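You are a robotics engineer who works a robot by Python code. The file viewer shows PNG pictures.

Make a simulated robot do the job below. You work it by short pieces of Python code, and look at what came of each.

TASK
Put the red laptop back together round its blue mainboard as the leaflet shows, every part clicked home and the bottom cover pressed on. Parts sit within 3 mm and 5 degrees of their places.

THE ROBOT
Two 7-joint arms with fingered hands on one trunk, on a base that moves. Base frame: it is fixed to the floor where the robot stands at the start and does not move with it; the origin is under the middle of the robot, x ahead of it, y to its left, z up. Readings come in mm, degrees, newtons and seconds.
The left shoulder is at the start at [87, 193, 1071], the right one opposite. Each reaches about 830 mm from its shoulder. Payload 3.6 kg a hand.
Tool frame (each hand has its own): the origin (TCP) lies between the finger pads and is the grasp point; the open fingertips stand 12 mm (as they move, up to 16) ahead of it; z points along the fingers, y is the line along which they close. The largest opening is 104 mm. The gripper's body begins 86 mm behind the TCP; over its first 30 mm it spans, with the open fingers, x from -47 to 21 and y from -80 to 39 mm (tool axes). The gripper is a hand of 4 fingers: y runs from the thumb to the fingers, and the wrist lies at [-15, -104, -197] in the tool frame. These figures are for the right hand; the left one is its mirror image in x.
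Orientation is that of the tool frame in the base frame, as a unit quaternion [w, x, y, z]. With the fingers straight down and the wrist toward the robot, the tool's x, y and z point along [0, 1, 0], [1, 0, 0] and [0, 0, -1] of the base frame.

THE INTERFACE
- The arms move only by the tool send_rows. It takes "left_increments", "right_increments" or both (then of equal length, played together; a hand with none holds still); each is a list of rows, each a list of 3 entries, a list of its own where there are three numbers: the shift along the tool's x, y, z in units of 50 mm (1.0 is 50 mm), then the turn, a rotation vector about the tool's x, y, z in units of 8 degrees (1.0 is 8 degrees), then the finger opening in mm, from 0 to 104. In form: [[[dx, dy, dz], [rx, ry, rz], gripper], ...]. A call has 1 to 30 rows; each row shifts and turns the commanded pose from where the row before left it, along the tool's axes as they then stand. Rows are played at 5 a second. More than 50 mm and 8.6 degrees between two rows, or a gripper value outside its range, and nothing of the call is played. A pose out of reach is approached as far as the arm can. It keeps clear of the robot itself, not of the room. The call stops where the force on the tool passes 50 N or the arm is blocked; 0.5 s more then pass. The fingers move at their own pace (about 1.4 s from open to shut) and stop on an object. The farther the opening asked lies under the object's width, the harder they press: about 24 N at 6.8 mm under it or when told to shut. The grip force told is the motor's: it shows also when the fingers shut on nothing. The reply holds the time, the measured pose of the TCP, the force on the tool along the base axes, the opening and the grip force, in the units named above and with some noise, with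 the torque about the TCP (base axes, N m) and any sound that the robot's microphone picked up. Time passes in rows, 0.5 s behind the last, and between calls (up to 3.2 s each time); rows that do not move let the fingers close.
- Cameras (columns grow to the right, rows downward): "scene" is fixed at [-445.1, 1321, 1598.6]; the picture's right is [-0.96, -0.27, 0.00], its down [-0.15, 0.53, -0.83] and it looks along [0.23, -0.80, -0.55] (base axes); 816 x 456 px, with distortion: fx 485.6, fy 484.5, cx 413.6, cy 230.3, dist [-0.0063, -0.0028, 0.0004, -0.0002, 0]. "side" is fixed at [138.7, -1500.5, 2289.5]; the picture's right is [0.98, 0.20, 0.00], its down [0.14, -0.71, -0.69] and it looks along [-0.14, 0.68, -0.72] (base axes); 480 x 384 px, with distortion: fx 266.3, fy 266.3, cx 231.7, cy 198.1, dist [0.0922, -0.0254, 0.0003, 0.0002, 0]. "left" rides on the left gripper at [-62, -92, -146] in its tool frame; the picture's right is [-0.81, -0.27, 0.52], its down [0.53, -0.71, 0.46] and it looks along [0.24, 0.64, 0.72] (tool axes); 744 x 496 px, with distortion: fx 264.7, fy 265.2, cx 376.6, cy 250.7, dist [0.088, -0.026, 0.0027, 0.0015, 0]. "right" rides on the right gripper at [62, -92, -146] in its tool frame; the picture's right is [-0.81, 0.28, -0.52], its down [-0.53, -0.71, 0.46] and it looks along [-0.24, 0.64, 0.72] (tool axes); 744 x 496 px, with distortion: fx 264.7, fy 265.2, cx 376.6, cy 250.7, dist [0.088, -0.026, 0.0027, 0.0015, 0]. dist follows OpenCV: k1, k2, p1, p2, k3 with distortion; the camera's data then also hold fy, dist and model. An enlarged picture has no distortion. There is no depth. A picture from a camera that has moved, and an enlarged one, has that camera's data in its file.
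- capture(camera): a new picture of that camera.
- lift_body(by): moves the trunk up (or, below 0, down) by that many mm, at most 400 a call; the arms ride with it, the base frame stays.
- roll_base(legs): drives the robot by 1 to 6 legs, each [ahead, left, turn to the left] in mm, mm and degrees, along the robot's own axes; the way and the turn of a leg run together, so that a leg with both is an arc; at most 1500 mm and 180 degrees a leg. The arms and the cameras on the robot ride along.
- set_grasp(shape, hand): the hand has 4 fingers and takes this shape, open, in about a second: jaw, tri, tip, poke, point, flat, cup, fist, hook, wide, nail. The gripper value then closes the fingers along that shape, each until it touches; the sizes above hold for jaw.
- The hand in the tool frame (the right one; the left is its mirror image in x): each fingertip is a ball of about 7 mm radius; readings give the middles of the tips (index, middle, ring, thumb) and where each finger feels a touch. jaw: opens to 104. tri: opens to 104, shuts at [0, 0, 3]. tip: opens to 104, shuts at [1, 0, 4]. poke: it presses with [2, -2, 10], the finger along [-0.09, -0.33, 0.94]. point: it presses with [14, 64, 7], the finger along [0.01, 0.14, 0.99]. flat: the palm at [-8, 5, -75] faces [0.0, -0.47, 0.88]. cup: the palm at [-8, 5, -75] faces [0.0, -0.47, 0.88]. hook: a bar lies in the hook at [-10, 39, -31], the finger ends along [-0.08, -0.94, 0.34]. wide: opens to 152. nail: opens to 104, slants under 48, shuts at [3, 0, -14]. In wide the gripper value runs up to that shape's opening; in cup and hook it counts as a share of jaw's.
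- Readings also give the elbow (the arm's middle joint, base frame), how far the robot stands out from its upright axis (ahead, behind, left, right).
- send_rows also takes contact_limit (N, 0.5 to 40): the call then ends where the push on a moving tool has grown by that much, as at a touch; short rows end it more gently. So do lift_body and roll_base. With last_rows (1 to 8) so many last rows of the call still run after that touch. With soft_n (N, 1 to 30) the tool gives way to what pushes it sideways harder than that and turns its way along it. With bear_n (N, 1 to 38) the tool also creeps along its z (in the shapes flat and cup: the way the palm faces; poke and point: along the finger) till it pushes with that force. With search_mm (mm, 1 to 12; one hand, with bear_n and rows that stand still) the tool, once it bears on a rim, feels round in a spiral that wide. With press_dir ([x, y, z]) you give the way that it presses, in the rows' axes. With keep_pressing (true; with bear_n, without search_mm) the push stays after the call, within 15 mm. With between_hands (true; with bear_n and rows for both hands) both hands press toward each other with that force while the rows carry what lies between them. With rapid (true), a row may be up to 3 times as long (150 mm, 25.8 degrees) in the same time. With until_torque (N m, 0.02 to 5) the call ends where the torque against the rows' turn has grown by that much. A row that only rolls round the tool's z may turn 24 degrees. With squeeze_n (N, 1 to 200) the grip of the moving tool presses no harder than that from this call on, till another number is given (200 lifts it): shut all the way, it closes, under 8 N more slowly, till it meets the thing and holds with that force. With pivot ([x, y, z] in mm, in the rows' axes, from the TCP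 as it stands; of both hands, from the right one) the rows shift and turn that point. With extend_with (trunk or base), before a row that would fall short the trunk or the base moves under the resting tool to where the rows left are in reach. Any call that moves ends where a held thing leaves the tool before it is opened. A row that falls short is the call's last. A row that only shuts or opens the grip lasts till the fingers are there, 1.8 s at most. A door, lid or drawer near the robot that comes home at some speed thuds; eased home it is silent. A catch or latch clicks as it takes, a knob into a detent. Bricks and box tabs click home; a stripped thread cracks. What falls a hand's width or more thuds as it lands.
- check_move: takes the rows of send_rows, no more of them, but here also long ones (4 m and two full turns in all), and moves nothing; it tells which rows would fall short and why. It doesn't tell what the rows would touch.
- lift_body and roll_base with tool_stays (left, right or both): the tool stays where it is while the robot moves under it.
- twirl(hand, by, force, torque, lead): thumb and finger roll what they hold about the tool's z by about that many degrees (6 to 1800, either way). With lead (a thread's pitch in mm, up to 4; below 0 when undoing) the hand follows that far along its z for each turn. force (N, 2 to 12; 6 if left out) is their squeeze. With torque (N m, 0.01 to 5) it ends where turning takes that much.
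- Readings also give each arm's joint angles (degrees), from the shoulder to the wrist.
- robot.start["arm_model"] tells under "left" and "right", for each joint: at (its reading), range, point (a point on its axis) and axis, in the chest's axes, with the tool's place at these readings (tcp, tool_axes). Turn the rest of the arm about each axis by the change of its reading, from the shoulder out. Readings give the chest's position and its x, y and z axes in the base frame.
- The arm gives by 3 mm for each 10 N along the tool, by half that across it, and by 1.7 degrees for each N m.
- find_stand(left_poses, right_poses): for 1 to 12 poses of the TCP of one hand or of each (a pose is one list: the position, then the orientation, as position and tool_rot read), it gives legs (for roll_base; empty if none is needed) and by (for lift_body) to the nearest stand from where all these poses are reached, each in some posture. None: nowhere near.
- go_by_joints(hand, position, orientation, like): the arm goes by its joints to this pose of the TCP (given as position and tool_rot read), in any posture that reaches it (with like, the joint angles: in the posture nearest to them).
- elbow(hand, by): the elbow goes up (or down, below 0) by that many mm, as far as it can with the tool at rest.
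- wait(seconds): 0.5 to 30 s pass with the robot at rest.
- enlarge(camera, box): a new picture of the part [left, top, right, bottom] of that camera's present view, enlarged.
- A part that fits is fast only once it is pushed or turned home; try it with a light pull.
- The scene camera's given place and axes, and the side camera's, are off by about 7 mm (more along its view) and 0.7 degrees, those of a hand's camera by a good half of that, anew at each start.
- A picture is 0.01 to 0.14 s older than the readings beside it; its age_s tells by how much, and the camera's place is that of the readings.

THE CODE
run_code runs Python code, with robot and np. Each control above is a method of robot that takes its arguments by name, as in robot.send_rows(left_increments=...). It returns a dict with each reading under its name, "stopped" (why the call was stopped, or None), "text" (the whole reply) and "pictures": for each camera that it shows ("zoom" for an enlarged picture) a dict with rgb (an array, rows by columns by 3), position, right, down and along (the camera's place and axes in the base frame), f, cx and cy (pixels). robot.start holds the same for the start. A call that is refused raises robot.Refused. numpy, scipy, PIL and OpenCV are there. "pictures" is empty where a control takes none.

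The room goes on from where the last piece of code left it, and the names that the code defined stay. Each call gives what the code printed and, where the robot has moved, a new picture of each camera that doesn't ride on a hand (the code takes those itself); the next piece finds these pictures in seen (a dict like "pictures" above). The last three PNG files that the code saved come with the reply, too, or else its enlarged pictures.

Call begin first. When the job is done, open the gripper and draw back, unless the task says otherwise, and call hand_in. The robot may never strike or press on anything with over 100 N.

Request:
begin()

```text
The code runs in /workdir/runs/start0.
time: 0.0
left_position: [484.0, 263.1, 1126.2]
left_tool_rot: [0.0, 0.707, 0.707, 0.0]
left_ft_force: [0.1, 0.5, 0.5]
left_moment: [0.0, 0.04, 0.02]
left_opening: 103.3
left_finger_force: 0.0
left_shape: jaw
left_fingertips: [[-5.7, 57.7, 2.7], [11.6, 59.3, 4.4], [27.9, 60.3, -0.3], [0.1, -58.8, 1.7]]
left_joint angles: [126.7, 54.8, -39.8, 109.2, 77.4, -115.2, 43.1]
left_elbow: [279.6, 437.1, 1101.8]
right_position: [440.2, -193.5, 1024.8]
right_tool_rot: [-0.001, 0.707, 0.707, 0.0]
right_ft_force: [0.9, -0.3, -0.2]
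right_moment: [0.0, -0.03, -0.04]
right_opening: 103.5
right_finger_force: 0.0
right_shape: jaw
right_fingertips: [[5.8, 58.4, 3.7], [-10.9, 59.0, 4.5], [-28.0, 59.4, 0.8], [-0.3, -58.5, 1.4]]
right_joint angles: [109.9, 52.9, -36.1, 133.2, -106.0, 115.0, -117.3]
right_elbow: [288.2, -433.2, 1042.7]
trunk travel left (down, up): [-300.0, 236.0]
robot x, y, heading: [3.0, -3.3, -0.0]
stands out: [560.0, 284.0, 515.0, 506.0]
chest position: [70.5, -0.1, 1082.7]
chest axes: [[0.8266, 0.0, -0.5628], [0.0, 1.0, 0.0], [0.5628, 0.0, 0.8266]]
at 0 s; pictures: scene, side
```

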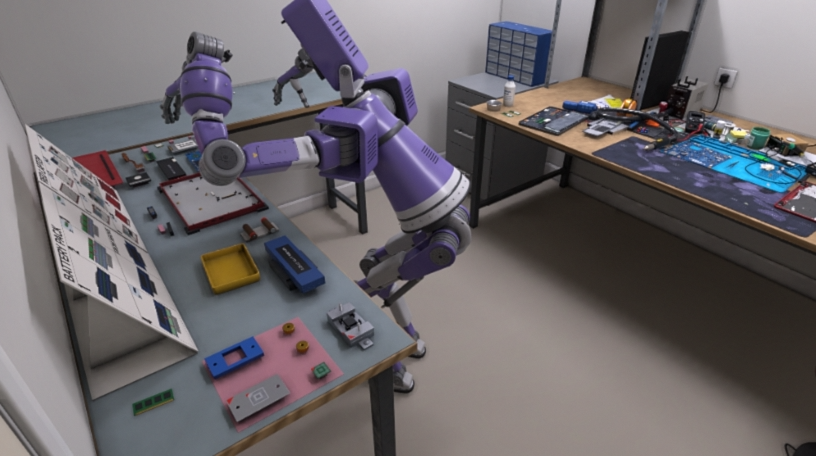

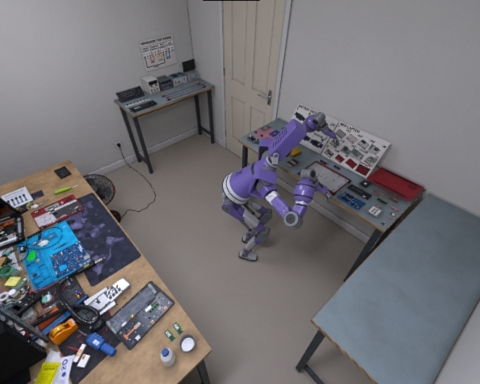

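```python
from PIL import Image
import cv2, os, time
print(os.getcwd())
def save(p,name):
    Image.fromarray(p['rgb'] if isinstance(p,dict) else p).save(name)
L=robot.capture(camera='left'); R=robot.capture(camera='right')
print(L['text']); print(L.keys())
print({k:v for k,v in L['pictures']['left'].items() if k!='rgb'})
save(L['pictures']['left'],'l.png'); save(R['pictures']['right'],'r.png')
z=robot.enlarge(camera='side',box=[280,95,430,245]); save(z['pictures']['zoom'],'z.png')
print(robot.start['arm_model'])
```

```text
/workdir/runs/start0
taken
dict_keys(['stopped', 'text', 'taken', 'pictures'])
{'position': array([ 392.4,  200.1, 1270.5]), 'right': array([-0.2736, -0.8113, -0.5168]), 'down': array([-0.7144,  0.5311, -0.4555]), 'along': array([ 0.644 ,  0.2445, -0.7249]), 'f': 264.7, 'cx': 376.6, 'cy': 250.7, 'fy': 265.2, 'dist': array([ 0.088 , -0.026 ,  0.0027,  0.0015,  0.    ]), 'model': 'radial', 'age_s': 0.024}
{'left': {'at': [126.7, 54.76, -39.81, 109.22, 77.35, -115.17, 43.06], 'range': [[-66.0, 170.0], [-23.0, 147.0], [-147.0, 147.0], [2.0, 144.0], [-164.0, 164.0], [-115.0, 115.0], [-172.0, 172.0]], 'point': [[20.0, 124.6, 0.0], [20.0, 192.6, 0.0], [63.3, 269.1, 32.3], [163.2, 436.7, 134.7], [158.0, 398.7, 223.4], [120.8, 277.7, 372.9], [172.9, 277.7, 355.2]], 'axis': [[0.0, -1.0, 0.0], [-0.5977, 0.0, 0.8017], [-0.4626, -0.8167, -0.3449], [0.8857, -0.4433, -0.1383], [0.19, 0.6177, -0.7631], [-0.2195, -0.7309, -0.6463], [-0.9469, 0.0, 0.3216]], 'slides': [False, False, False, False, False, False, False], 'tcp': [318.1, 262.7, 268.6], 'tool_axes': [[-0.0001, 1.0, -0.0004], [0.8267, 0.0003, 0.5627], [0.5627, -0.0002, -0.8267]]}, 'right': {'at': [109.9, 52.89, -36.13, 133.21, -105.98, 114.98, -117.31], 'range': [[-66.0, 170.0], [-23.0, 147.0], [-147.0, 147.0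], [2.0, 144.0], [-164.0, 164.0], [-115.0, 115.0], [-172.0, 172.0]], 'point': [[20.0, -124.6, 0.0], [20.0, -192.6, 0.0], [73.1, -267.3, 19.2], [201.9, -431.1, 90.9], [192.7, -366.7, 162.4], [140.5, -209.0, 266.1], [192.6, -208.9, 248.4]], 'axis': [[0.0, -1.0, 0.0], [0.3404, 0.0, -0.9403], [0.5673, -0.7975, 0.2054], [-0.8064, -0.4873, 0.3351], [-0.2666, 0.8053, 0.5295], [-0.2856, 0.4587, -0.8414], [0.947, 0.0004, -0.3212]], 'slides': [False, False, False, False, False, False, False], 'tcp': [337.8, -193.9, 161.9], 'tool_axes': [[-0.0004, 1.0, 0.0], [0.8265, 0.0003, 0.563], [0.563, 0.0002, -0.8265]]}}
at 0 s; pictures: l.png, r.png, z.png
```

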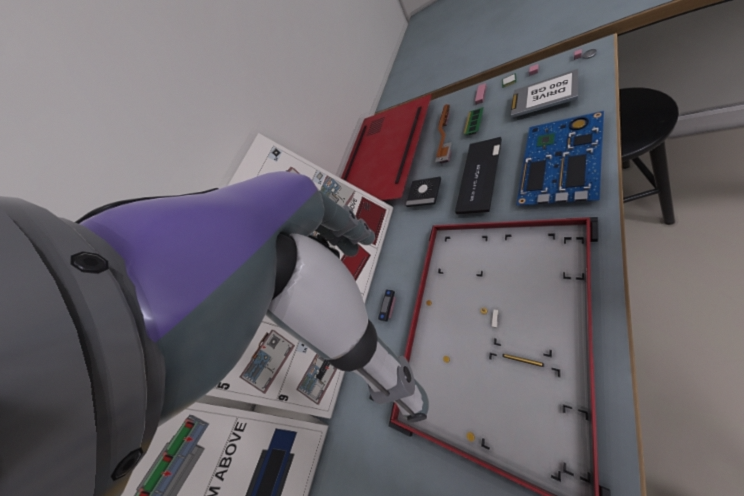

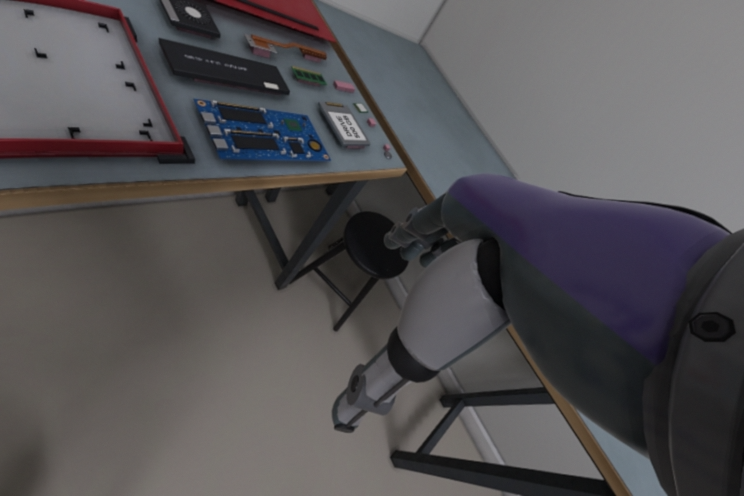

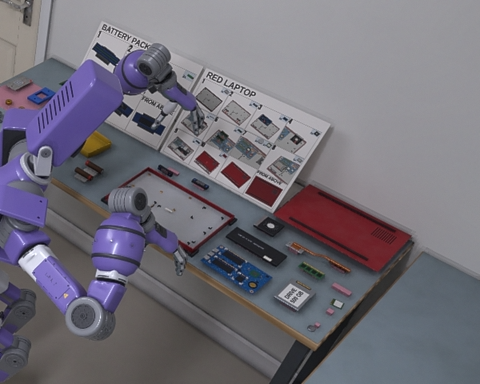

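```python
z=robot.enlarge(camera='side',box=[325,112,389,168]); save(z['pictures']['zoom'],'z1.png')
print({k:v for k,v in z['pictures']['zoom'].items() if k!='rgb'}, z['pictures']['zoom']['rgb'].shape)
z=robot.enlarge(camera='side',box=[335,150,415,220]); save(z['pictures']['zoom'],'z2.png')
z=robot.enlarge(camera='left',box=[390,30,630,230]); save(z['pictures']['zoom'],'z3.png')
print(z['pictures']['zoom']['rgb'].shape)
```

```text
{'position': array([  138.7, -1500.5,  2289.5]), 'right': array([0.9797, 0.2003, 0.    ]), 'down': array([ 0.1447, -0.7078, -0.6915]), 'along': array([-0.1385,  0.6774, -0.7224]), 'f': 1852.1, 'cx': -610.0, 'cy': 587.5, 'age_s': 0.039} (384, 480, 3)
(500, 744, 3)
at 0 s; pictures: z1.png, z2.png, z3.png
```

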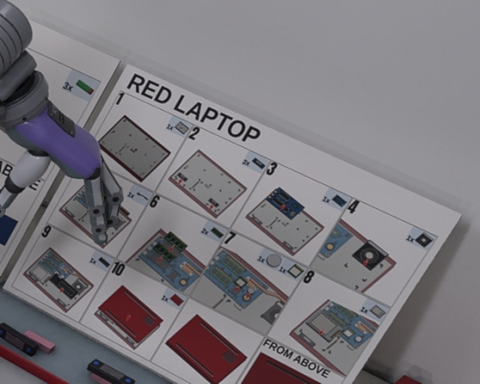

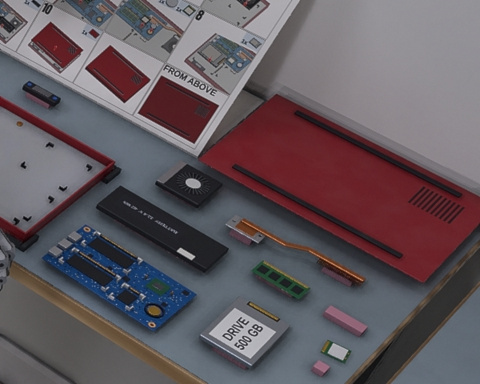

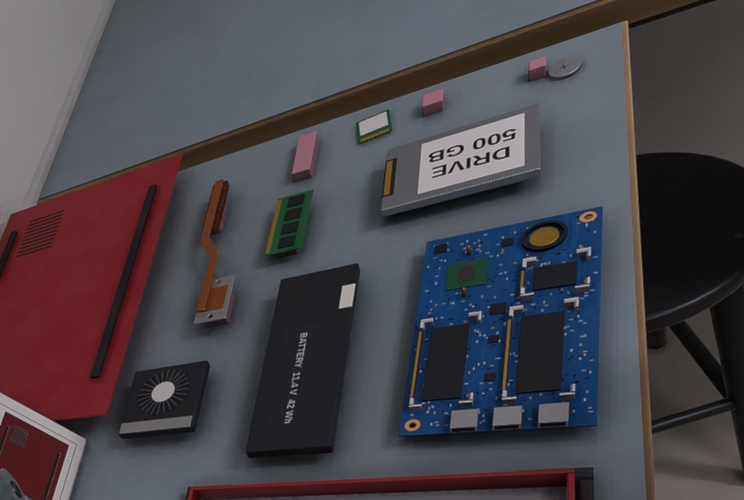

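```python
lib = r'''
import numpy as np, cv2
from PIL import Image, ImageDraw
from scipy.spatial.transform import Rotation as Rot
np.set_printoptions(precision=2,suppress=True,linewidth=160)
S={}
def upd(r):
    for k,v in r.items():
        if k not in('pictures',): S[k]=v
    return r
def q2R(q): return Rot.from_quat([q[1],q[2],q[3],q[0]]).as_matrix()
def R2q(R):
    q=Rot.from_matrix(R).as_quat(); return [float(q[3]),float(q[0]),float(q[1]),float(q[2])]
def pose(h): return np.array(S[h+'_position'],float), q2R(S[h+'_tool_rot'])
def rz(a): return Rot.from_euler('z',a,degrees=True).as_matrix()
def ry(a): return Rot.from_euler('y',a,degrees=True).as_matrix()
def rx(a): return Rot.from_euler('x',a,degrees=True).as_matrix()
RD=np.array([[0,1,0],[1,0,0],[0,0,-1.]]).T
def save(p,name):
    Image.fromarray(p['rgb'] if isinstance(p,dict) else p).save(name)
def Kd(p):
    K=np.array([[p['f'],0,p['cx']],[0,p.get('fy',p['f']),p['cy']],[0,0,1.]])
    return K,np.array(p.get('dist',np.zeros(5)),float)
def camR(p):
    M=np.array([p['right'],p['down'],p['along']],float).T
    U,_,Vt=np.linalg.svd(M); return U@Vt
def ray(p,uv):
    K,d=Kd(p)
    n=cv2.undistortPointsIter(np.array(uv,float).reshape(-1,1,2),K,d,None,None,(cv2.TERM_CRITERIA_COUNT|cv2.TERM_CRITERIA_EPS,50,1e-9)).reshape(-1,2)
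    v=np.c_[n,np.ones(len(n))]@camR(p).T
    v/=np.linalg.norm(v,axis=1)[:,None]
    return v if np.ndim(uv)>1 else v[0]
def onz(p,uv,z):
    v=ray(p,uv); o=np.array(p['position'],float)
    t=(z-o[2])/v[...,2]
    return o+v*t[...,None]
def proj(p,X):
    K,d=Kd(p); X=np.array(X,float)
    c=(X.reshape(-1,3)-np.array(p['position']))@camR(p)
    uv,_=cv2.projectPoints(c.reshape(-1,1,3),np.zeros(3),np.zeros(3),K,d)
    return uv.reshape(X.shape[:-1]+(2,))
def tri(obs):
    A=np.zeros((3,3));b=np.zeros(3);L=[]
    for p,uv in obs:
        v=ray(p,uv);o=np.array(p['position'],float);M=np.eye(3)-np.outer(v,v);A+=M;b+=M@o;L.append((M,o))
    X=np.linalg.solve(A,b)
    return X,[float(np.linalg.norm(M@(X-o))) for M,o in L]
'''
open('lib.py','w').write(lib); exec(lib)
r=upd(robot.wait(seconds=0.5)); print(r.keys()); print(r['text'])
pl=L['pictures']['left']; pr=R['pictures']['right']
print(tri([(pl,(522,200)),(pr,(201,103))]))
print(tri([(pl,(597,114)),(pr,(326,157))]))
print(tri([(pl,(616,34)),(pr,(405,168))]))
```

```text
dict_keys(['stopped', 'text', 'time', 'left_position', 'left_tool_rot', 'left_ft_force', 'left_mean force', 'left_moment', 'left_opening', 'left_finger_force', 'left_shape', 'left_fingertips', 'left_joint angles', 'left_elbow', 'right_position', 'right_tool_rot', 'right_ft_force', 'right_mean force', 'right_moment', 'right_opening', 'right_finger_force', 'right_shape', 'right_fingertips', 'right_joint angles', 'right_elbow', 'trunk travel left (down, up)', 'robot x, y, heading', 'stands out', 'chest position', 'chest axes', 'pictures'])
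time: 0.5
left_position: [484.0, 263.1, 1126.2]
left_tool_rot: [0.0, 0.707, 0.707, 0.0]
left_ft_force: [-0.5, -0.3, 0.2]
left_mean force: [-0.31, -0.17, 0.09]
left_moment: [0.05, 0.02, 0.01]
left_opening: 103.3
left_finger_force: 0.1
left_shape: jaw
left_fingertips: [[-5.7, 57.7, 2.7], [11.6, 59.3, 4.4], [27.9, 60.3, -0.3], [0.1, -58.8, 1.7]]
left_joint angles: [126.7, 54.8, -39.8, 109.2, 77.3, -115.2, 43.1]
left_elbow: [279.6, 437.1, 1101.8]
right_position: [440.2, -193.4, 1024.9]
right_tool_rot: [-0.001, 0.707, 0.707, 0.0]
right_ft_force: [0.6, -0.4, 0.8]
right_mean force: [0.13, 0.29, 0.05]
right_moment: [-0.01, 0.01, -0.01]
right_opening: 103.5
right_finger_force: 0.1
right_shape: jaw
right_fingertips: [[5.8, 58.4, 3.7], [-10.9, 59.0, 4.5], [-28.0, 59.4, 0.8], [-0.3, -58.5, 1.4]]
right_joint angles: [109.9, 52.9, -36.1, 133.2, -106.0, 115.0, -117.3]
right_elbow: [288.2, -433.2, 1042.7]
trunk travel left (down, up): [-300.0, 236.0]
robot x, y, heading: [3.0, -3.3, -0.0]
stands out: [560.0, 284.0, 515.0, 506.0]
chest position: [70.5, -0.1, 1082.7]
chest axes: [[0.8266, 0.0, -0.5628], [0.0, 1.0, 0.0], [0.5628, 0.0, 0.8266]]
(array([665.62,  75.09, 872.5 ]), [0.954972175698186, 0.9549721756980312])
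(array([734.6 , -87.68, 869.72]), [1.180747493533575, 1.1807474935336506])
(array([ 879.15, -229.33,  858.96]), [0.6130812374393597, 0.6130812374393474])
at 1 s; pictures: scene, side
```

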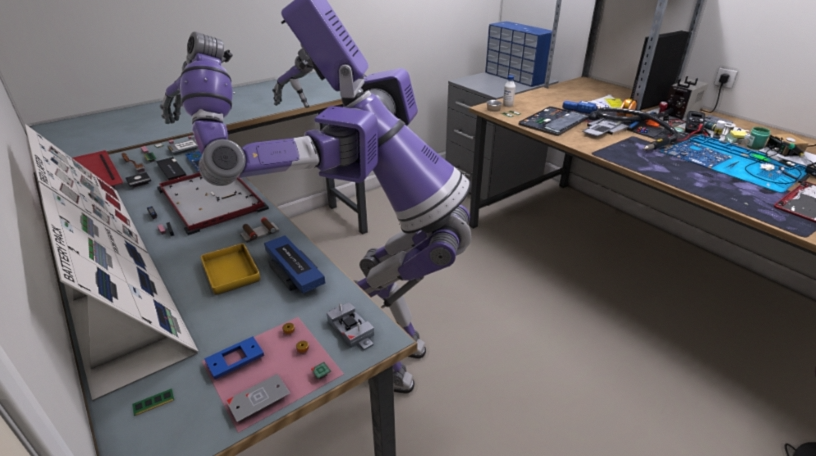

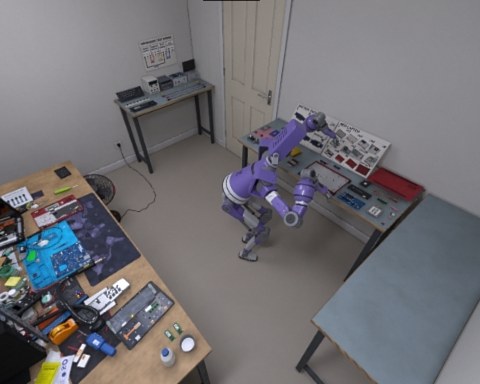

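```python
lib2=r'''
def ortho(p,x0,x1,y0,y1,z,s=1.0,grid=50,T=None):
    # picture up = +x, left = +y ; s px per mm
    W=int((y1-y0)*s);H=int((x1-x0)*s)
    u,v=np.meshgrid(np.arange(W),np.arange(H))
    X=np.stack([x1-v/s,y1-u/s,np.full(u.shape,float(z))],-1)
    if T is not None: X=X@T[0].T+T[1]
    c=(X-np.array(p['position']))@camR(p)
    K,d=Kd(p)
    xn=c[...,0]/c[...,2];yn=c[...,1]/c[...,2];r2=xn*xn+yn*yn
    k=1+d[0]*r2+d[1]*r2*r2+d[4]*r2**3
    xd=xn*k+2*d[2]*xn*yn+d[3]*(r2+2*xn*xn);yd=yn*k+d[2]*(r2+2*yn*yn)+2*d[3]*xn*yn
    mx=(K[0,0]*xd+K[0,2]).astype(np.float32);my=(K[1,1]*yd+K[1,2]).astype(np.float32)
    bad=(c[...,2]<=1)|(r2>3.5);mx[bad]=-10;my[bad]=-10
    im=cv2.remap(p['rgb'],mx,my,cv2.INTER_CUBIC)
    if grid: im=drawgrid(im,x0,x1,y0,y1,s,grid)
    return im
def drawgrid(im,x0,x1,y0,y1,s,grid):
    im=np.ascontiguousarray(im);H,W=im.shape[:2]
    for x in np.arange(np.ceil(x0/grid)*grid,x1,grid):
        v=int(round((x1-x)*s)); cv2.putText(im,'%d'%x,(2,v-2),0,0.38,(255,255,0),1,cv2.LINE_AA)
        for y in np.arange(np.ceil(y0/grid)*grid,y1,grid):
            u=int(round((y1-y)*s)); cv2.drawMarker(im,(u,v),(255,255,0),cv2.MARKER_CROSS,5,1)
    for y in np.arange(np.ceil(y0/grid)*grid,y1,grid):
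        u=int(round((y1-y)*s)); cv2.putText(im,'%d'%y,(u-10,H-4),0,0.38,(0,255,255),1,cv2.LINE_AA)
    return im
'''
open('lib2.py','w').write(lib2); exec(lib2)
save(ortho(pl,200,1200,-400,700,860,0.9,100),'o1.png')
save(ortho(seen['scene'],-100,1300,-400,1300,860,0.6,100),'o2.png')
print(onz(pl,[(616,34),(645,495),(434,226),(594,220),(392,424)],860))
```

```text
[[ 878.81 -228.98  860.  ]
 [ 336.39  183.63  860.  ]
 [ 729.1   210.56  860.  ]
 [ 586.36   28.53  860.  ]
 [ 462.72  410.81  860.  ]]
at 1 s; pictures: o1.png, o2.png
```

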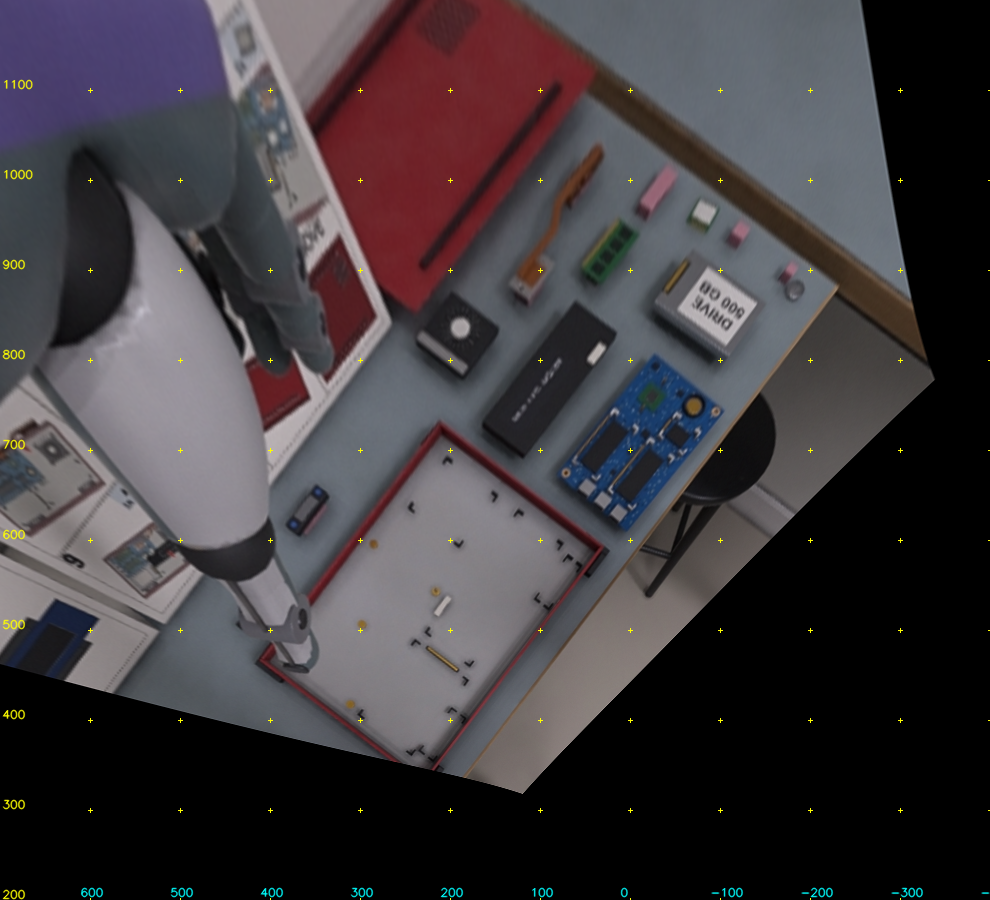

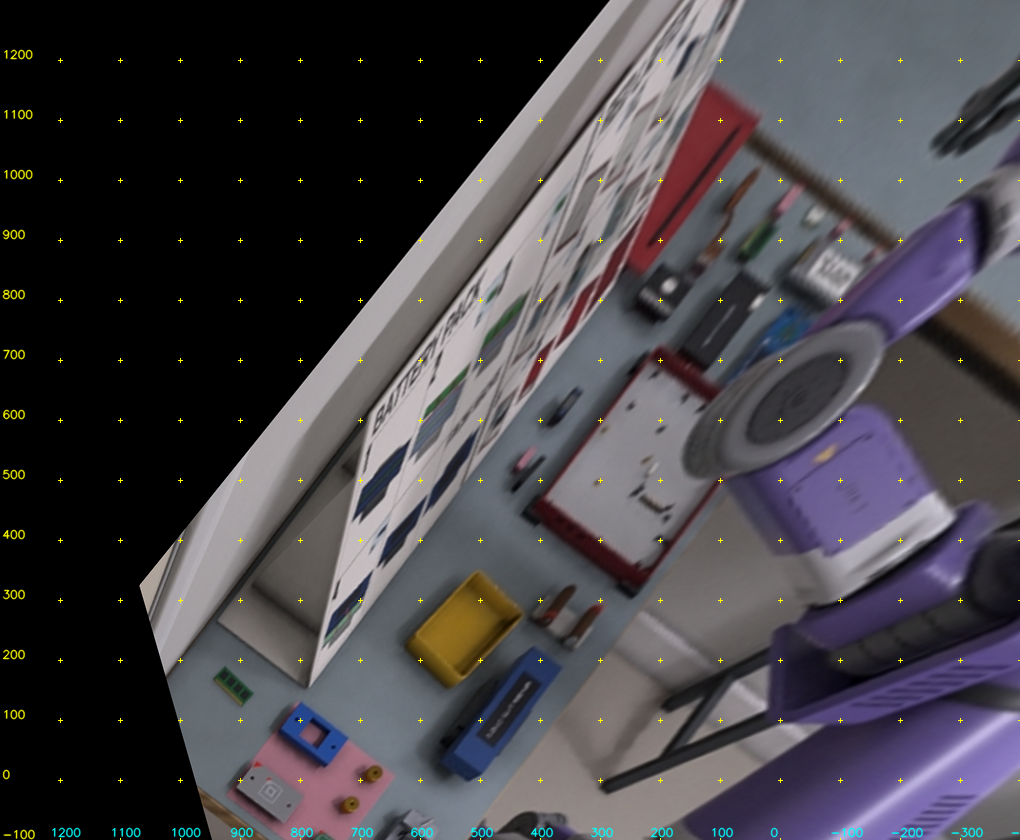

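```python
lib3=r'''
YAW=52.75
TR=rz(YAW); TO=np.array([879.,-229.,0.])
def t2b(X): return np.array(X,float)@TR.T+TO
def b2t(X): return (np.array(X,float)-TO)@TR
def tpose(h):
    p,R=pose(h); return b2t(p),TR.T@R
def tcam(p):
    q=dict(p); q['position']=b2t(p['position'])
    for k in('right','down','along'): q[k]=np.array(p[k],float)@TR
    return q
def rpose():
    x,y,h=S['robot x, y, heading']; p=b2t([x,y,0]); return np.array([p[0],p[1],h-YAW])
def yawof(R):
    return np.degrees(np.arctan2(R[1,1],R[0,1]))
def st(h):
    p,R=tpose(h)
    print(h,'p',p,'yaw %.1f'%yawof(R),'z',R[:,2],'open',S[h+'_opening'],'gf',S[h+'_finger_force'],'F',np.array(S[h+'_ft_force'])@TR,'M',np.array(S[h+'_moment'])@TR,'J',S[h+'_joint angles'],'stop',S['stopped'])
'''
open('lib3.py','w').write(lib3); exec(lib3)
print(rpose())
r=upd(robot.lift_body(by=200)); print(r['text'])
r=upd(robot.roll_base(legs=[[0,0,YAW]])); print(r['text'])
print(rpose()); st('left'); st('right')
```

```text
[-350.58  833.91  -52.75]
time: 3.6
left_position: [485.6, 262.5, 1322.9]
left_tool_rot: [0.0, 0.707, 0.707, -0.001]
left_ft_force: [0.1, -0.1, -0.6]
left_moment: [-0.01, 0.02, 0.02]
left_opening: 103.3
left_finger_force: 0.0
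left_shape: jaw
left_fingertips: [[-5.7, 57.7, 2.7], [11.6, 59.3, 4.4], [27.9, 60.3, -0.3], [0.1, -58.8, 1.7]]
left_joint angles: [104.5, 47.6, -38.1, 99.3, 67.4, -113.8, 35.4]
left_elbow: [256.0, 409.7, 1296.2]
right_position: [441.5, -192.6, 1224.3]
right_tool_rot: [-0.001, 0.707, 0.707, -0.001]
right_ft_force: [-0.2, 0.7, 0.4]
right_moment: [-0.01, 0.01, 0.02]
right_opening: 103.8
right_finger_force: 0.1
right_shape: jaw
right_fingertips: [[5.8, 58.4, 3.7], [-10.9, 59.0, 4.5], [-28.0, 59.4, 0.8], [-0.3, -58.5, 1.4]]
right_joint angles: [97.1, 53.5, -48.8, 123.2, -110.3, 105.1, -122.5]
right_elbow: [234.7, -433.1, 1266.3]
trunk travel left (down, up): [-500.0, 36.0]
robot x, y, heading: [3.1, -3.3, -0.0]
stands out: [561.0, 260.0, 490.0, 505.0]
chest position: [15.1, 1.4, 1281.5]
chest axes: [[0.9637, 0.0, -0.2669], [0.0, 1.0, -0.0001], [0.2669, 0.0001, 0.9637]]
time: 6.5
left_position: [86.7, 544.5, 1323.6]
left_tool_rot: [0.0, 0.32, 0.947, 0.0]
left_ft_force: [-0.2, 0.2, 0.2]
left_moment: [0.01, 0.04, 0.01]
left_opening: 103.3
left_finger_force: 0.1
left_shape: jaw
left_fingertips: [[-5.7, 57.7, 2.7], [11.6, 59.3, 4.4], [27.9, 60.3, -0.3], [0.1, -58.8, 1.7]]
left_joint angles: [104.6, 47.6, -38.1, 99.3, 67.4, -113.8, 35.4]
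left_elbow: [-170.0, 454.2, 1298.2]
right_position: [421.6, 232.3, 1224.8]
right_tool_rot: [0.001, 0.321, 0.947, -0.001]
right_ft_force: [0.0, 0.3, 0.2]
right_moment: [-0.01, -0.01, 0.03]
right_opening: 103.8
right_finger_force: 0.0
right_shape: jaw
right_fingertips: [[5.8, 58.4, 3.7], [-10.9, 59.0, 4.5], [-28.0, 59.4, 0.8], [-0.3, -58.5, 1.4]]
right_joint angles: [97.2, 53.6, -48.8, 123.4, -110.3, 105.1, -122.4]
right_elbow: [489.1, -71.8, 1267.5]
trunk travel left (down, up): [-499.0, 37.0]
robot x, y, heading: [2.4, 2.3, 52.6]
stands out: [561.0, 260.0, 490.0, 506.0]
chest position: [8.3, 10.7, 1280.0]
chest axes: [[0.5852, 0.7658, -0.2667], [-0.7945, 0.6073, 0.0002], [0.1621, 0.2118, 0.9638]]
[-346.49  837.78   -0.15]
left p [ 136.13 1098.87 1323.6 ] yaw -0.1 z [ 0.  0. -1.] open 103.3 gf 0.1 F [0.04 0.28 0.2 ] M [0.04 0.02 0.01] J [104.6, 47.6, -38.1, 99.3, 67.4, -113.8, 35.4] stop None
right p [  90.33  643.31 1224.8 ] yaw -0.2 z [-0. -0. -1.] open 103.8 gf 0.0 F [0.24 0.18 0.2 ] M [-0.01  0.    0.03] J [97.2, 53.6, -48.8, 123.4, -110.3, 105.1, -122.4] stop None
at 6 s; pictures: scene, side
```

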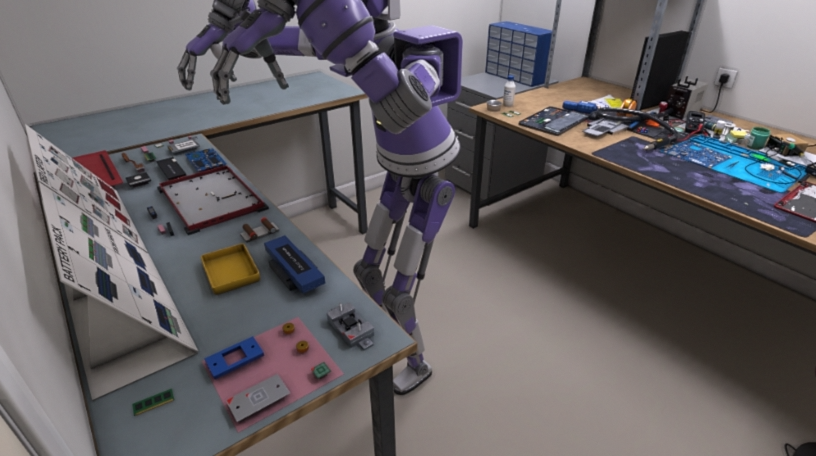

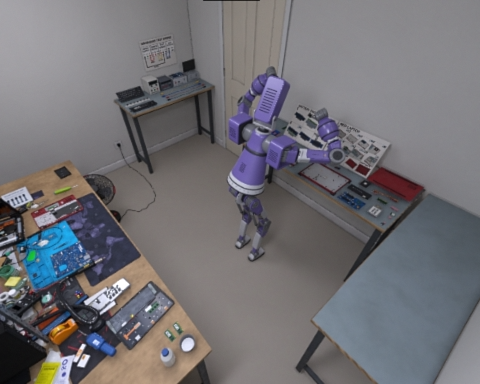

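```python
def cap(h):
    return tcam(robot.capture(camera=h)['pictures'][h])
pl=cap('left');pr=cap('right');save(pl,'l.png');save(pr,'r.png')
save(ortho(tcam(seen['scene']),-50,650,-50,1450,860,0.8,100),'o.png')
```

```text
at 6 s; pictures: l.png, r.png, o.png
```

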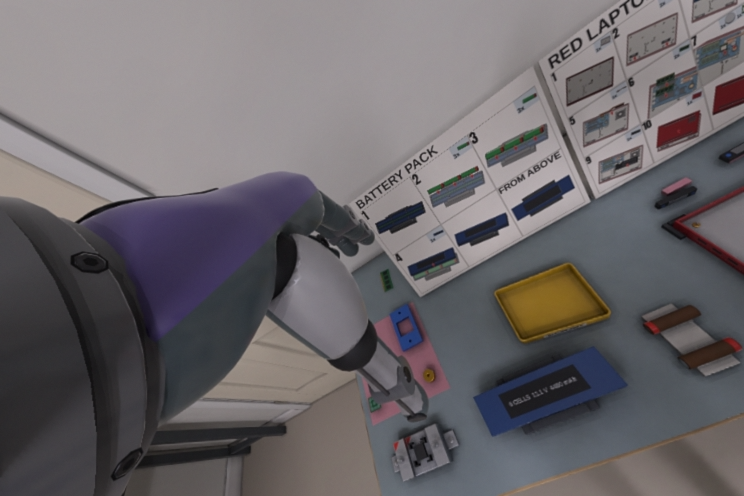

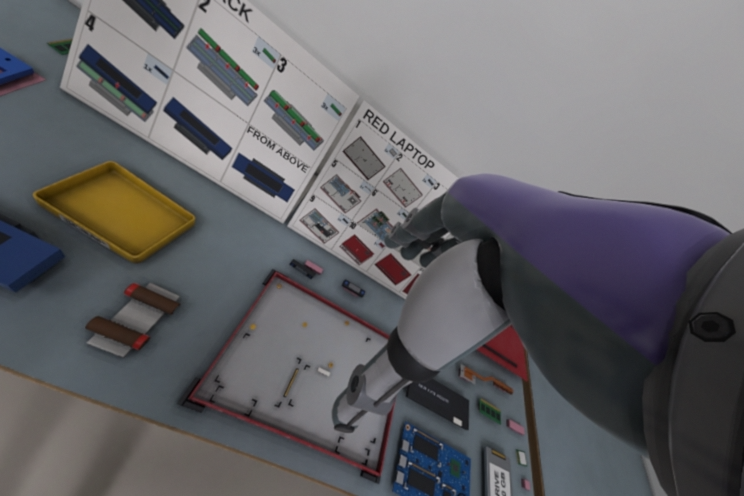

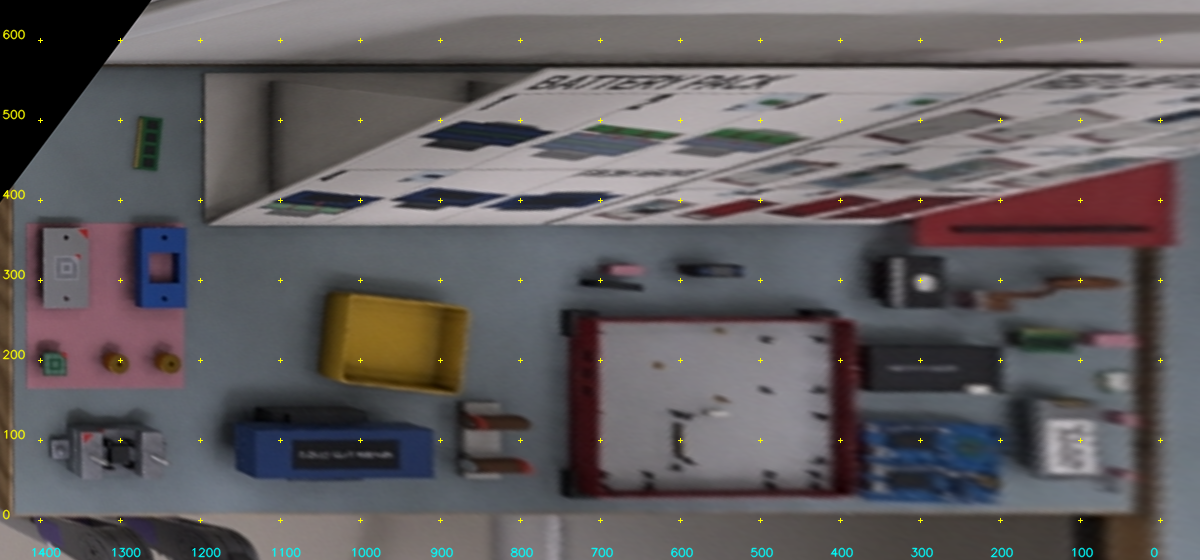

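```python
lib4=r'''
def path_rows(p0,R0,way,g,step=30,astep=7,nmin=1):
    rows=[];p=np.array(p0,float);R=R0.copy()
    for (p1,R1) in way:
        p1=np.array(p1,float); w=Rot.from_matrix(R.T@R1).as_rotvec(); a=np.degrees(np.linalg.norm(w))
        n=int(max(nmin,np.ceil(np.linalg.norm(p1-p)/step-1e-6),np.ceil(a/astep-1e-6)))
        dp=(p1-p)/n
        for i in range(n):
            rows.append([[float(x) for x in R.T@dp/50],[float(x) for x in np.degrees(w/n)/8],float(g)])
            R=R@Rot.from_rotvec(w/n).as_matrix()
        p=p1
    return rows
G={'left':104.,'right':104.}
def send(h,rows,**kw):
    G[h]=rows[-1][2]
    return upd(robot.send_rows(**{h+'_increments':rows},**kw))
def chk(h,p,R):
    p0,R0=tpose(h)
    rows=path_rows(p0,R0,[(p,R)],G[h],50,8)
    if len(rows)>30: rows=path_rows(p0,R0,[(p,R)],G[h],150,20)
    r=robot.check_move(**{h+'_increments':rows}); return r['text']
def mv(h,p=None,R=None,g=None,step=30,astep=7,d=None,quiet=False,**kw):
    p0,R0=tpose(h)
    if p is None: p=p0.copy()
    p=np.array(p,float)
    if d is not None: p=p+np.array(d,float)
    if R is None: R=R0
    if g is None: g=G[h]
    rows=path_rows(p0,R0,[(p,R)],g,step,astep)
    for i in range(0,len(rows),30):
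        r=send(h,rows[i:i+30],**kw)
        if r['stopped']: break
    p1,R1=tpose(h)
    e=np.linalg.norm(p1-p);ea=np.degrees(np.linalg.norm(Rot.from_matrix(R1.T@R).as_rotvec()))
    if not quiet or r['stopped'] or e>3: st(h); print('   err %.1f mm %.1f deg'%(e,ea), extra(r))
    return r
def extra(r):
    skip=('time:','left_position','left_tool_rot','left_ft','left_moment','left_opening','left_finger','left_shape','left_joint','left_elbow','right_position','right_tool_rot','right_ft','right_moment','right_opening','right_finger','right_shape','right_joint','right_elbow','trunk travel','robot x','stands out','chest ')
    return ' | '.join(l for l in r['text'].split('\n') if not l.startswith(skip))
def down(yaw=0): return rz(yaw)@RD
def drive(X,Y,a=0,**kw):
    x,y,h=rpose(); d=rz(-h)@np.array([X-x,Y-y,0])
    legs=[[float(d[0]),float(d[1]),0.]]
    if abs(a-h)>0.7: legs.append([0,0,float(a-h)])
    r=upd(robot.roll_base(legs=legs,**kw)); print('base',rpose(),r['stopped'],extra(r)); return r
def cap(h):
    return tcam(robot.capture(camera=h)['pictures'][h])
def zoom(h,box):
    return tcam(robot.enlarge(camera=h,box=[int(round(b)) for b in box])['pictures']['zoom'])
'''
open('lib4.py','w').write(lib4); exec(lib4)
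drive(-330,600)
st('left');st('right')
print(chk('left',[200,760,1100],down(0)))
print(chk('right',[90,330,1200],down(0)))
```

```text
base [-331.94  601.73   -0.45] None 
left p [ 152.48  862.93 1325.5 ] yaw -0.3 z [ 0.  0. -1.] open 103.3 gf 0.1 F [ 0.6  0.7 -0.1] M [0.   0.   0.02] J [104.6, 47.6, -38.1, 99.3, 67.4, -113.8, 35.4] stop None
right p [ 107.32  407.86 1225.4 ] yaw -0.2 z [ 0. -0. -1.] open 103.8 gf 0.0 F [ 0.36  0.52 -0.3 ] M [ 0.03  0.04 -0.04] J [97.2, 53.6, -48.7, 123.4, -110.3, 105.1, -122.4] stop None
every row is in reach
left fingertips at the last pose, as now bent (base frame): [[434.0, 434.0, 1096.0], [421.0, 445.0, 1095.0], [408.0, 456.0, 1099.0], [359.0, 344.0, 1097.0]]
every row is in reach
right fingertips at the last pose, as now bent (base frame): [[701.0, 92.0, 1197.0], [715.0, 82.0, 1196.0], [729.0, 72.0, 1200.0], [635.0, -5.0, 1198.0]]
at 10 s; pictures: scene, side
```

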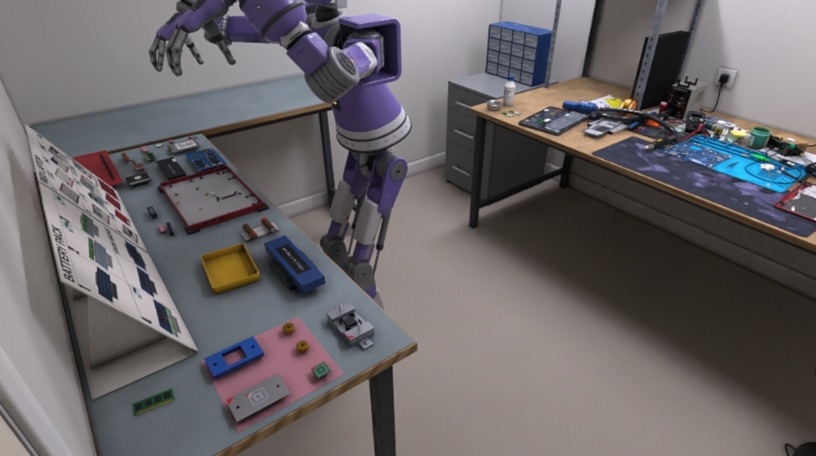

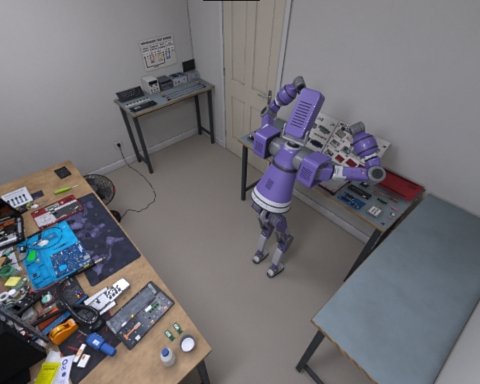

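```python
mv('left',[230,760,1080],down(0))
pl=cap('left');save(pl,'l.png')
```

```text
left p [ 230.57  759.25 1079.  ] yaw -0.3 z [ 0.  0. -1.] open 103.3 gf 0.0 F [-0.3 -0.6  0.5] M [ 0.01 -0.03 -0.03] J [85.3, 42.0, -62.5, 101.2, 48.3, -83.0, 51.4] stop None
   err 1.4 mm 0.3 deg left joints allow a turn about the tool's z of: [120.0, -130.0]
at 12 s; pictures: scene, side, l.png
```

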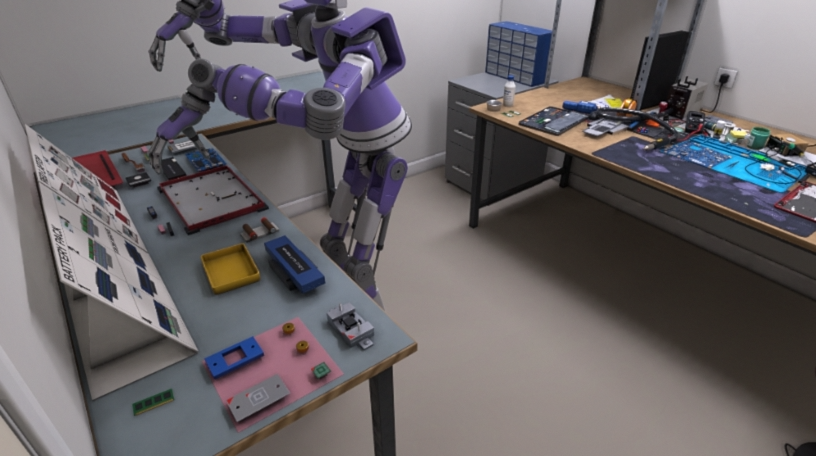

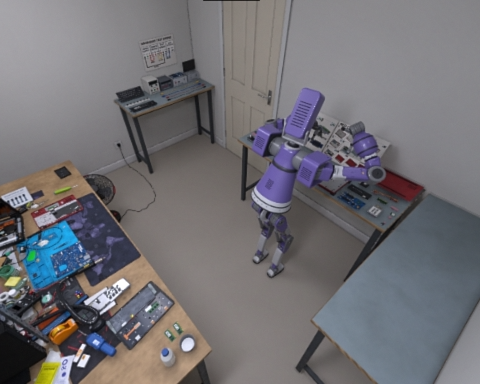

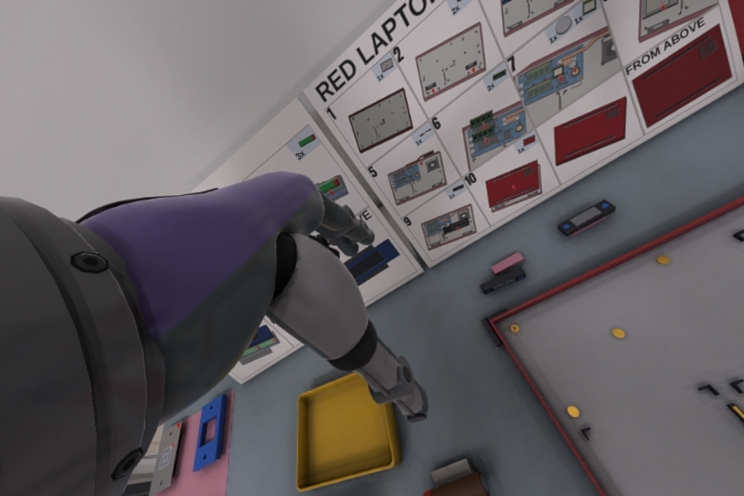

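```python
pl0=pl
mv('left',[270,740,1160],rz(-8)@ry(-18)@RD)
pl=cap('left');save(pl,'l.png')
```

```text
left p [ 270.19  741.51 1160.8 ] yaw -7.7 z [ 0.31 -0.04 -0.95] open 103.3 gf 0.2 F [-0.02 -0.64 -0.6 ] M [-0.01 -0.01  0.02] J [87.7, 42.3, -58.7, 104.0, 41.0, -73.1, 47.3] stop None
   err 1.7 mm 0.3 deg left joints allow a turn about the tool's z of: [130.0, -150.0]
at 13 s; pictures: scene, side, l.png
```

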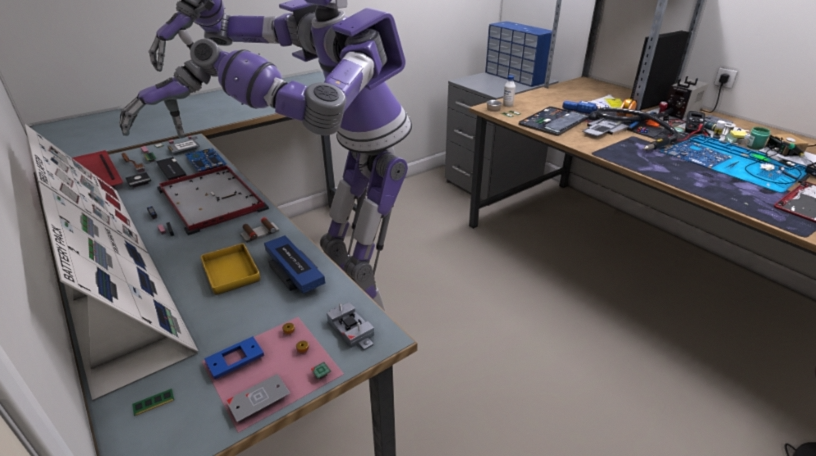

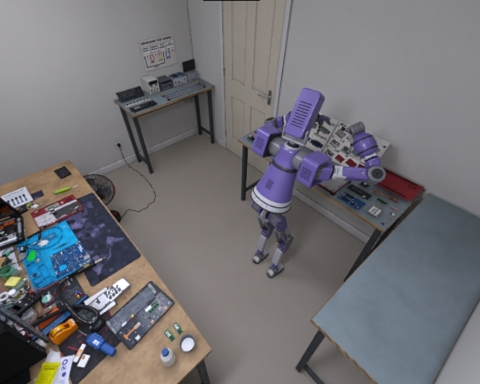

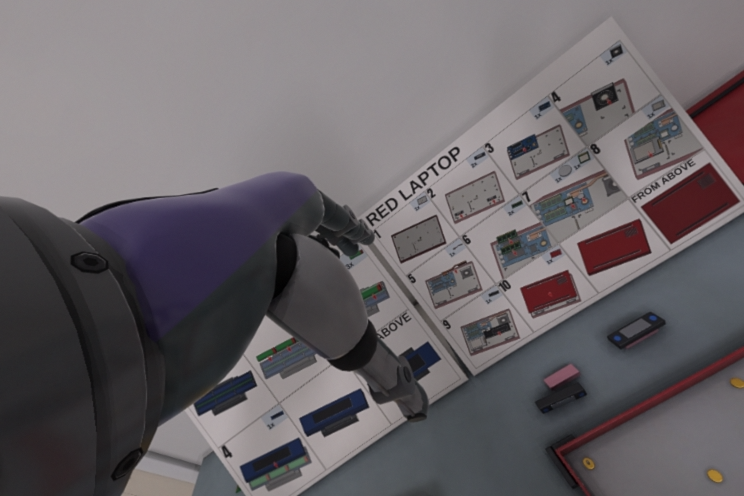

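```python
A=tri([(pl0,(428,267)),(pl,(474,376))]);B=tri([(pl0,(302,93)),(pl,(357,213))]);print(A,B)
A=A[0];B=B[0]
up=B-A;up[1]=0;Hh=np.linalg.norm(up);up/=Hh
nrm=np.cross(up,[0,1,0]); print(up,nrm,Hh)
LR=np.array([up,[0,1,0],nrm]).T
v=ray(pl,(611,17));o=pl['position'];t=(A-o)@nrm/(v@nrm);C=o+t*v;print(C)
def zoom_at(h,p,X,minw=60):
    uv=proj(p,np.array(X));lo=uv.min(0);hi=uv.max(0)
    lo=np.maximum(lo,0);hi=np.minimum(hi,[p['rgb'].shape[1]-1,p['rgb'].shape[0]-1])
    return zoom(h,[lo[0],lo[1],hi[0],hi[1]])
Wd=A[1]-C[1]
def panel(r,c,s=7):
    x0=(2-r)*(Hh-45)/3+2;x1=x0+(Hh-45)/3+12;y1=-c*(Wd-16)/4-4;y0=y1-(Wd-16)/4-8
    X=np.array([[x,y,0] for x in(x0,x1) for y in (y0,y1)])@LR.T+A
    z=zoom_at('left',pl,X)
    return ortho(z,x0,x1,y0,y1,0,s,0,(LR,A))
P={}
for r_ in range(3):
    for c in range(4): P[r_*4+c+1]=panel(r_,c)
def hcat(ims):
    H=max(i.shape[0] for i in ims); return np.hstack([np.pad(i,((0,H-i.shape[0]),(0,0),(0,0))) for i in ims])
def vcat(ims):
    W=max(i.shape[1] for i in ims); return np.vstack([np.pad(i,((0,0),(0,W-i.shape[1]),(0,0))) for i in ims])
save(hcat([P[1],P[2]]),'p1.png');save(hcat([P[3],P[4]]),'p2.png');save(hcat([P[5],P[6]]),'p3.png')
```

```text
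(array([331.05, 739.43, 928.81]), [0.7932754148730694, 0.7932754148731008]) (array([ 558.21,  749.39, 1110.54]), [6.395508702941844, 6.39550870294207])
[0.78 0.   0.62] [-0.62  0.    0.78] 290.90562568199755
[ 552.27  297.92 1105.78]
at 13 s; pictures: p1.png, p2.png, p3.png
```

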